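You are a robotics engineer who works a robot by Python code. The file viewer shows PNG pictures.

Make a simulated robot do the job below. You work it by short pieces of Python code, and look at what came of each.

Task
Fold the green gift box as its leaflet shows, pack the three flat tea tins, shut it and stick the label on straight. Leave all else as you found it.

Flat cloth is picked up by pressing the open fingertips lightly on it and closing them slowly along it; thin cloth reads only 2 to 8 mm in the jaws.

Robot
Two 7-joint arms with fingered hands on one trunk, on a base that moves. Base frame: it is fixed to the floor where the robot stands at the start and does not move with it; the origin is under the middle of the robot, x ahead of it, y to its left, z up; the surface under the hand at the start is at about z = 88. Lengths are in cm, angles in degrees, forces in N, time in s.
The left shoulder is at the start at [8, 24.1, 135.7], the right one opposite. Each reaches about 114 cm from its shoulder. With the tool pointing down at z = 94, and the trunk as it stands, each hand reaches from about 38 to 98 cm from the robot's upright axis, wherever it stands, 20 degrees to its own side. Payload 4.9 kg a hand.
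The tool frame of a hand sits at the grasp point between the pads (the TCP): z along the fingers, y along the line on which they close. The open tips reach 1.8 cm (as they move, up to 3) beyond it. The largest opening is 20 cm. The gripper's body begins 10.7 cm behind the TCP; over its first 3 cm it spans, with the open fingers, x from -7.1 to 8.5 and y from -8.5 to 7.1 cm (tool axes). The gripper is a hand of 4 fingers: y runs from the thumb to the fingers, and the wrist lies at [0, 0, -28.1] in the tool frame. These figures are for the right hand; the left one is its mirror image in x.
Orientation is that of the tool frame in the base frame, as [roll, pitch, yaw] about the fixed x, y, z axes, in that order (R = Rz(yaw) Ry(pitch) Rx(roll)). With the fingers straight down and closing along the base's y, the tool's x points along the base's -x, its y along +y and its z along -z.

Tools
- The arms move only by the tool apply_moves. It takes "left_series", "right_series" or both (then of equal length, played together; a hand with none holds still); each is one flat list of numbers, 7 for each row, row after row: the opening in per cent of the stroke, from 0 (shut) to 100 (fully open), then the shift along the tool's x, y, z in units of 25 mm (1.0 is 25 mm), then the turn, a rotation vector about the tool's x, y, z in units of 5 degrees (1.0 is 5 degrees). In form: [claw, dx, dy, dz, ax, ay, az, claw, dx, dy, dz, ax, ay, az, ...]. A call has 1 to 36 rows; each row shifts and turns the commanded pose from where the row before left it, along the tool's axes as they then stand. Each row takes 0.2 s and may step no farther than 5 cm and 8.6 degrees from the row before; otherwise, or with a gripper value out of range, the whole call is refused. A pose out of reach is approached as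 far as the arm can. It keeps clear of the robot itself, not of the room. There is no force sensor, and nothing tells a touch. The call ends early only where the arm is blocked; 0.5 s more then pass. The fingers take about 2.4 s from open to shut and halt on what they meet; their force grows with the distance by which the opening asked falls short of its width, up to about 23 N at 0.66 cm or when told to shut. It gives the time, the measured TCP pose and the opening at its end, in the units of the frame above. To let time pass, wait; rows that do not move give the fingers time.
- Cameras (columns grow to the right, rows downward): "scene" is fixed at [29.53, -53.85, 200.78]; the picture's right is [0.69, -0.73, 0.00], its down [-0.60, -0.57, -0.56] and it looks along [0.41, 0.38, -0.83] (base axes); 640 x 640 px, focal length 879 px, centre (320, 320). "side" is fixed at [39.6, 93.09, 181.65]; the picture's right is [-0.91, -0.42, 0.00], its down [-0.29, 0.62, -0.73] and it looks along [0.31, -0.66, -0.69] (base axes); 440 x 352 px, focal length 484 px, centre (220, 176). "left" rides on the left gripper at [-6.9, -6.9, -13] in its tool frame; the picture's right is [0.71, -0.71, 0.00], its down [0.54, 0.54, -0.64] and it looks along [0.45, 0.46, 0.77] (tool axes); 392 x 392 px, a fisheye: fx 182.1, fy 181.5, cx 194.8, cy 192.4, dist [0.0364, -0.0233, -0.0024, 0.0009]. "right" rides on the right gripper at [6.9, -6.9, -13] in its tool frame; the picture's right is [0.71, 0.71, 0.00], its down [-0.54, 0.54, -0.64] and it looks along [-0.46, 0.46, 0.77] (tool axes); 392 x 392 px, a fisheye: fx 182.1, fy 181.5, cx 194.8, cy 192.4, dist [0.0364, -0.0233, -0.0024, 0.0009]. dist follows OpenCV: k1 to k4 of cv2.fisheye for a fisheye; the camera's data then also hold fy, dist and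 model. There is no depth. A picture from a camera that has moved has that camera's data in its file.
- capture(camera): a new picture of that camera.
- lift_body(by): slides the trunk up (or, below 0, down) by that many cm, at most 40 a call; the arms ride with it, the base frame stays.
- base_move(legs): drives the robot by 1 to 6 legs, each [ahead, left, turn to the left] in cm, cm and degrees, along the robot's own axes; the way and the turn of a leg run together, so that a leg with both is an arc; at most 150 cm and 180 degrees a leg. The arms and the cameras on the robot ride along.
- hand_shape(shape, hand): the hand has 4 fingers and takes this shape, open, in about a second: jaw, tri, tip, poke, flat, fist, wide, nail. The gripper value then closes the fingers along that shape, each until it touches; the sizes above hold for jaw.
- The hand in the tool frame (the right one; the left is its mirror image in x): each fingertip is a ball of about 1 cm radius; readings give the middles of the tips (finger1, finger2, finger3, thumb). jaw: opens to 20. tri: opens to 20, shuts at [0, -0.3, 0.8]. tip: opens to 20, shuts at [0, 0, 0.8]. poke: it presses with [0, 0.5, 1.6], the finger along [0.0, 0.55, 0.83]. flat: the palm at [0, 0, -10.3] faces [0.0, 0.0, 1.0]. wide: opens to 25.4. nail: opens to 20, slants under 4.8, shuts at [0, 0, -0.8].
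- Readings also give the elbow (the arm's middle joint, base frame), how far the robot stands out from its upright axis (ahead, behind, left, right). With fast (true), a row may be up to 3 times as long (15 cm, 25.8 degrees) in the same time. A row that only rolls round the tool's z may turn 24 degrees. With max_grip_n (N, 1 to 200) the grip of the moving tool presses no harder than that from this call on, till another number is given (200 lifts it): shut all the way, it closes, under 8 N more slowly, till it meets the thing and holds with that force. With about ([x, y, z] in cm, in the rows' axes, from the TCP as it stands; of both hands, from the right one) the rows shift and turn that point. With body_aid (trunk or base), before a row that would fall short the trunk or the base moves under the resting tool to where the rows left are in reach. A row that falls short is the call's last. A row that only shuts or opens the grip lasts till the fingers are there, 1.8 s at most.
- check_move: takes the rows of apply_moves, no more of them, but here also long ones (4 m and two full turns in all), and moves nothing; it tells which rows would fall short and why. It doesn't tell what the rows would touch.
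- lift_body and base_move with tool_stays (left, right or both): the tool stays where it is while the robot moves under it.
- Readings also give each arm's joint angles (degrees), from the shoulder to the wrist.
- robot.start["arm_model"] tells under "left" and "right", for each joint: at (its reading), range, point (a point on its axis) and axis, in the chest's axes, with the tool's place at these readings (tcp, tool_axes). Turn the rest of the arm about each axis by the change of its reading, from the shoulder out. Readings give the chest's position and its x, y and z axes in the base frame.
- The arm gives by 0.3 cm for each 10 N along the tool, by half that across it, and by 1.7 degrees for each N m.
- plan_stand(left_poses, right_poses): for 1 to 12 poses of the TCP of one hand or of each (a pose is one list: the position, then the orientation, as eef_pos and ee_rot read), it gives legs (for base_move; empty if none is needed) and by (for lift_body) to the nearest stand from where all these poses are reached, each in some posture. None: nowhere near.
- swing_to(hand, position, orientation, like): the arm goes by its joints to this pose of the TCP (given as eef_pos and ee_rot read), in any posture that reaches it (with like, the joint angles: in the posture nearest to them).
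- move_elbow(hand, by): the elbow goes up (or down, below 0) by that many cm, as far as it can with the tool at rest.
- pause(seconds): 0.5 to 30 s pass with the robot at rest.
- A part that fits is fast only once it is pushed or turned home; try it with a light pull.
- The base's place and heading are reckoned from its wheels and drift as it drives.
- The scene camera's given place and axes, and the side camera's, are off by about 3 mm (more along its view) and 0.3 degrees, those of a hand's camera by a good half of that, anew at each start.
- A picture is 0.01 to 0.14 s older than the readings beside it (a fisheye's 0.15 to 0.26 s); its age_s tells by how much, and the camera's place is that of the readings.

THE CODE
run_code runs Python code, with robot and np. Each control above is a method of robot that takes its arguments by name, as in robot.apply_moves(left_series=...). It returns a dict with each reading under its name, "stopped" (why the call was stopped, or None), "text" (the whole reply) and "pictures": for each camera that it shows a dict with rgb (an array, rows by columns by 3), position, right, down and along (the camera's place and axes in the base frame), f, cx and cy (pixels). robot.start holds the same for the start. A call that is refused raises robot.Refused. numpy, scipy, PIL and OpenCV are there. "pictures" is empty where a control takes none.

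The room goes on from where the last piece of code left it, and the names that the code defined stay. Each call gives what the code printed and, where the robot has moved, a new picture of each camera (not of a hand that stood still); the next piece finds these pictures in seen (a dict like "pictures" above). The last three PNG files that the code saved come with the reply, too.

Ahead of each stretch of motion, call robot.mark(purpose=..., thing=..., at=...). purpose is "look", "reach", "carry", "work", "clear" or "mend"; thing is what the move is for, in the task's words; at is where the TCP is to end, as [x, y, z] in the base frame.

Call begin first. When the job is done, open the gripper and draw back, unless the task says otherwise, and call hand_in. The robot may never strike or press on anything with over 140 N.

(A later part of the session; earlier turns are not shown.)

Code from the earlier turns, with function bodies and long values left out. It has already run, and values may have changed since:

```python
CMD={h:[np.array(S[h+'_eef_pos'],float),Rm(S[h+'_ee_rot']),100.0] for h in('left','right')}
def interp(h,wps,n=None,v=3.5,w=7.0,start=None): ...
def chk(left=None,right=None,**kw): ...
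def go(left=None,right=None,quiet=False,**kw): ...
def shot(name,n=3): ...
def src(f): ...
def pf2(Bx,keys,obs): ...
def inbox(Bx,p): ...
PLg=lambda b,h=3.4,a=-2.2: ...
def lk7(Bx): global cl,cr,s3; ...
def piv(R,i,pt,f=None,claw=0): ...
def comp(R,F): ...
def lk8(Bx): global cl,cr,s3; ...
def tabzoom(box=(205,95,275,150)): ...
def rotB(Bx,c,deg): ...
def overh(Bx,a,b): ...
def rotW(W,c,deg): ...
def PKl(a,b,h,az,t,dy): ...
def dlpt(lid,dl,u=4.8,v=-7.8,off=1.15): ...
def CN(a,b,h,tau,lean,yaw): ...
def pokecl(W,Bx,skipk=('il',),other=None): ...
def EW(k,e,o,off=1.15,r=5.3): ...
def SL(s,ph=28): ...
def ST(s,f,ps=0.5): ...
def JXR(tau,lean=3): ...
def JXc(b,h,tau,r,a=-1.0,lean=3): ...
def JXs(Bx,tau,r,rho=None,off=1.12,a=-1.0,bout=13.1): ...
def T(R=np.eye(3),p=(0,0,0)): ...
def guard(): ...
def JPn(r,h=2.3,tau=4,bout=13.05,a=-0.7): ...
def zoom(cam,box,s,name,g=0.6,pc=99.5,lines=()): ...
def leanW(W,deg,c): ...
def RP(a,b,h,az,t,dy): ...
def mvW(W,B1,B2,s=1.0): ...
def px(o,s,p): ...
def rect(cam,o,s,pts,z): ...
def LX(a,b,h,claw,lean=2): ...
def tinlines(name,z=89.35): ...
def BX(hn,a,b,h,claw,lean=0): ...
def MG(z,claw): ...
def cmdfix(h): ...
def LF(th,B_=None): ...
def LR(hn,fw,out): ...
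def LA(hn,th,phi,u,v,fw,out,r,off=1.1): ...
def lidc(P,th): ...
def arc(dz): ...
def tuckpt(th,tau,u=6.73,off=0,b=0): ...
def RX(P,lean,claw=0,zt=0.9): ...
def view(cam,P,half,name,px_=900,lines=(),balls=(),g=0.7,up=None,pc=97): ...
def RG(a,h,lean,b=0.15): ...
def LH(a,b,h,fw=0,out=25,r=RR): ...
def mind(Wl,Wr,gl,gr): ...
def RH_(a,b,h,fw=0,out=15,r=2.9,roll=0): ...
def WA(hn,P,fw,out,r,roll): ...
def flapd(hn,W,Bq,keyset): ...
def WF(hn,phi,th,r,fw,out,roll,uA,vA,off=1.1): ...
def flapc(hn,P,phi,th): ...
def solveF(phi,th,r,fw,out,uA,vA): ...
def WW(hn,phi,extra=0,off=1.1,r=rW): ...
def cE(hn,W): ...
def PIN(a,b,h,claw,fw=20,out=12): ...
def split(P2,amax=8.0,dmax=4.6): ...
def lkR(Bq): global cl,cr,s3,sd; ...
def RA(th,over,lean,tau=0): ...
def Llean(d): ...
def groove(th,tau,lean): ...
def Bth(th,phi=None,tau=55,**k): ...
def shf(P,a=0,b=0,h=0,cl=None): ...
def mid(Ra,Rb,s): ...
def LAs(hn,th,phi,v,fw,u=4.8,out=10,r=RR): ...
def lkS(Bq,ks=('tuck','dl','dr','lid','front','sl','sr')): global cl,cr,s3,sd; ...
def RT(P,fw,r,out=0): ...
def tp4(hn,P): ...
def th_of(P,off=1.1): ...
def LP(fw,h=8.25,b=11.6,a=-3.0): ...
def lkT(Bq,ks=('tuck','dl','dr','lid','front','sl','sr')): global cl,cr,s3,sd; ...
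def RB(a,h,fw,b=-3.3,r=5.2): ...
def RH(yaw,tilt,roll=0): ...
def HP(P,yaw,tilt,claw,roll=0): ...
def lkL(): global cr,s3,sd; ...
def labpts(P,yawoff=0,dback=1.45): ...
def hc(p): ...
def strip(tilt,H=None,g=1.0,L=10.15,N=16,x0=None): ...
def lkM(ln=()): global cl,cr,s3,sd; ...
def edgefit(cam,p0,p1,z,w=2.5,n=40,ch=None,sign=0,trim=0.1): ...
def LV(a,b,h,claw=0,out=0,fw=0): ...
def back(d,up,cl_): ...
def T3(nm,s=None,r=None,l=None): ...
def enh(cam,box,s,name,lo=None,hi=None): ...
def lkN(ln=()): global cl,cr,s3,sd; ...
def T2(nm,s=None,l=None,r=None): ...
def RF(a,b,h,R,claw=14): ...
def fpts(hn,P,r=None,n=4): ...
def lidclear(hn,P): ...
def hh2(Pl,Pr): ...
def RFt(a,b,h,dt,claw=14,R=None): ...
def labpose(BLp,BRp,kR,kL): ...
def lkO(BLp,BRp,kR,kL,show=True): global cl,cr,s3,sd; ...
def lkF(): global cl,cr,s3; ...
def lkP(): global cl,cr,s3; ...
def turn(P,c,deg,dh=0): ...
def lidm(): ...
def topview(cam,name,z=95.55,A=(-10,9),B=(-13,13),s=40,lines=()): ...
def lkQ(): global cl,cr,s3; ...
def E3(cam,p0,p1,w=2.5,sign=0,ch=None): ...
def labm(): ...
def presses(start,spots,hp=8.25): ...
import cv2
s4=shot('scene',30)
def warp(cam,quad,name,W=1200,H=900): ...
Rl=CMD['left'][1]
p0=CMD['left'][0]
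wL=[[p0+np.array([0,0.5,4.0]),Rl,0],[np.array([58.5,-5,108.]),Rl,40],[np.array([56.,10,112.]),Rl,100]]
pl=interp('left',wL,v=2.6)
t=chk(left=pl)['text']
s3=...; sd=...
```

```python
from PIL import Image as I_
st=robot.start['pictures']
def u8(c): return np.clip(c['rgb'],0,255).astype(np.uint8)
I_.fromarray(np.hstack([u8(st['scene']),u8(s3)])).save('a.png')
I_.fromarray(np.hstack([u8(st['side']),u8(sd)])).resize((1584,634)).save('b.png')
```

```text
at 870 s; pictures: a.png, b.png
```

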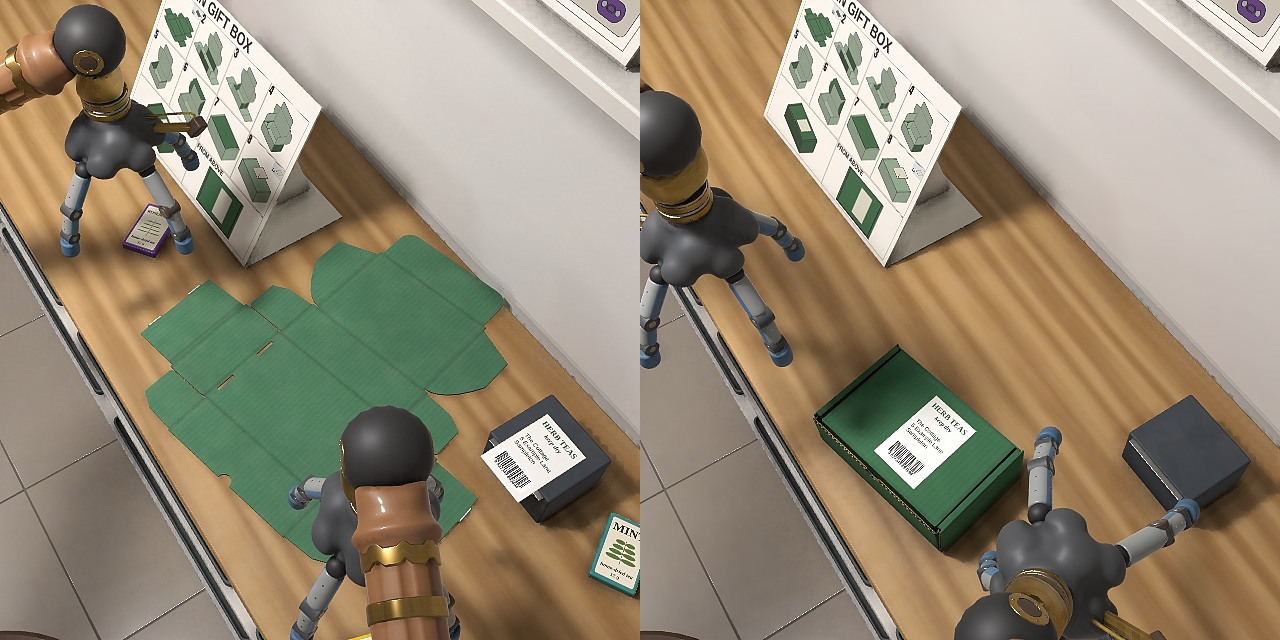

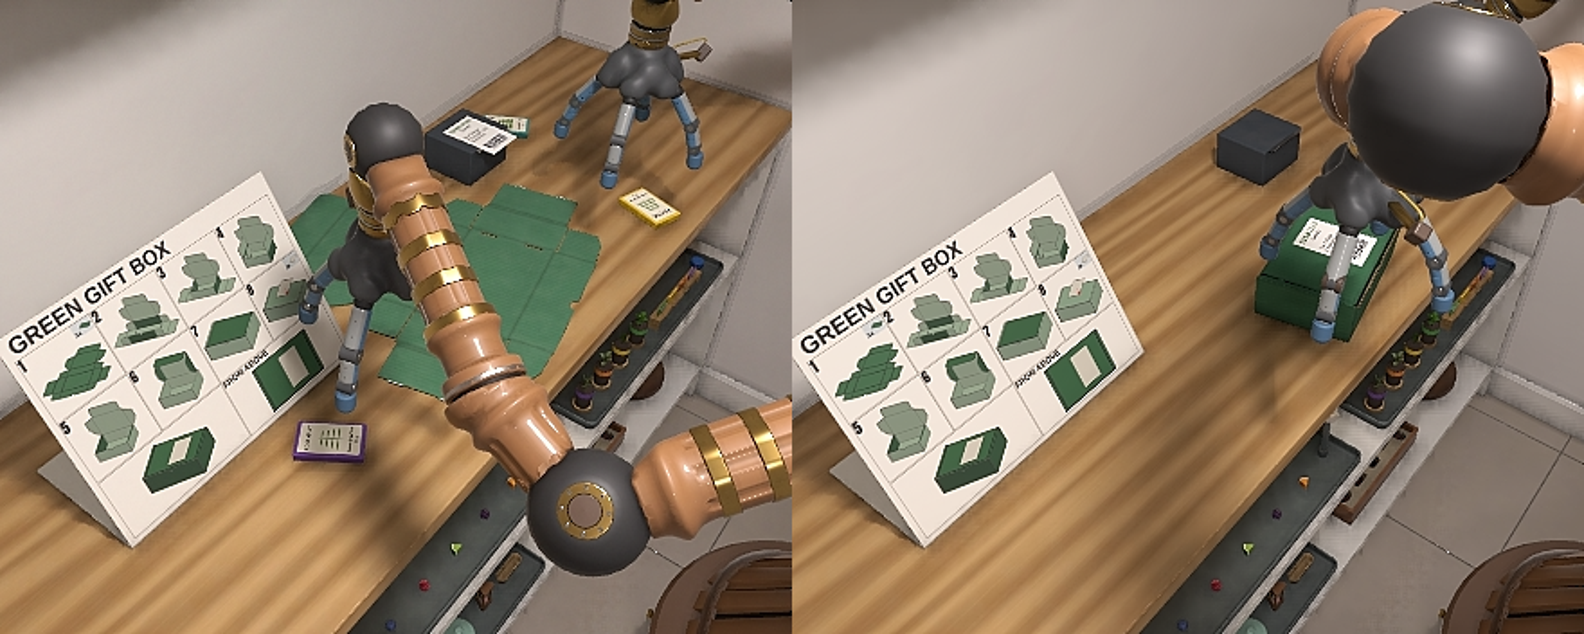

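Request:
hand_in()

```text
Handed in.
```

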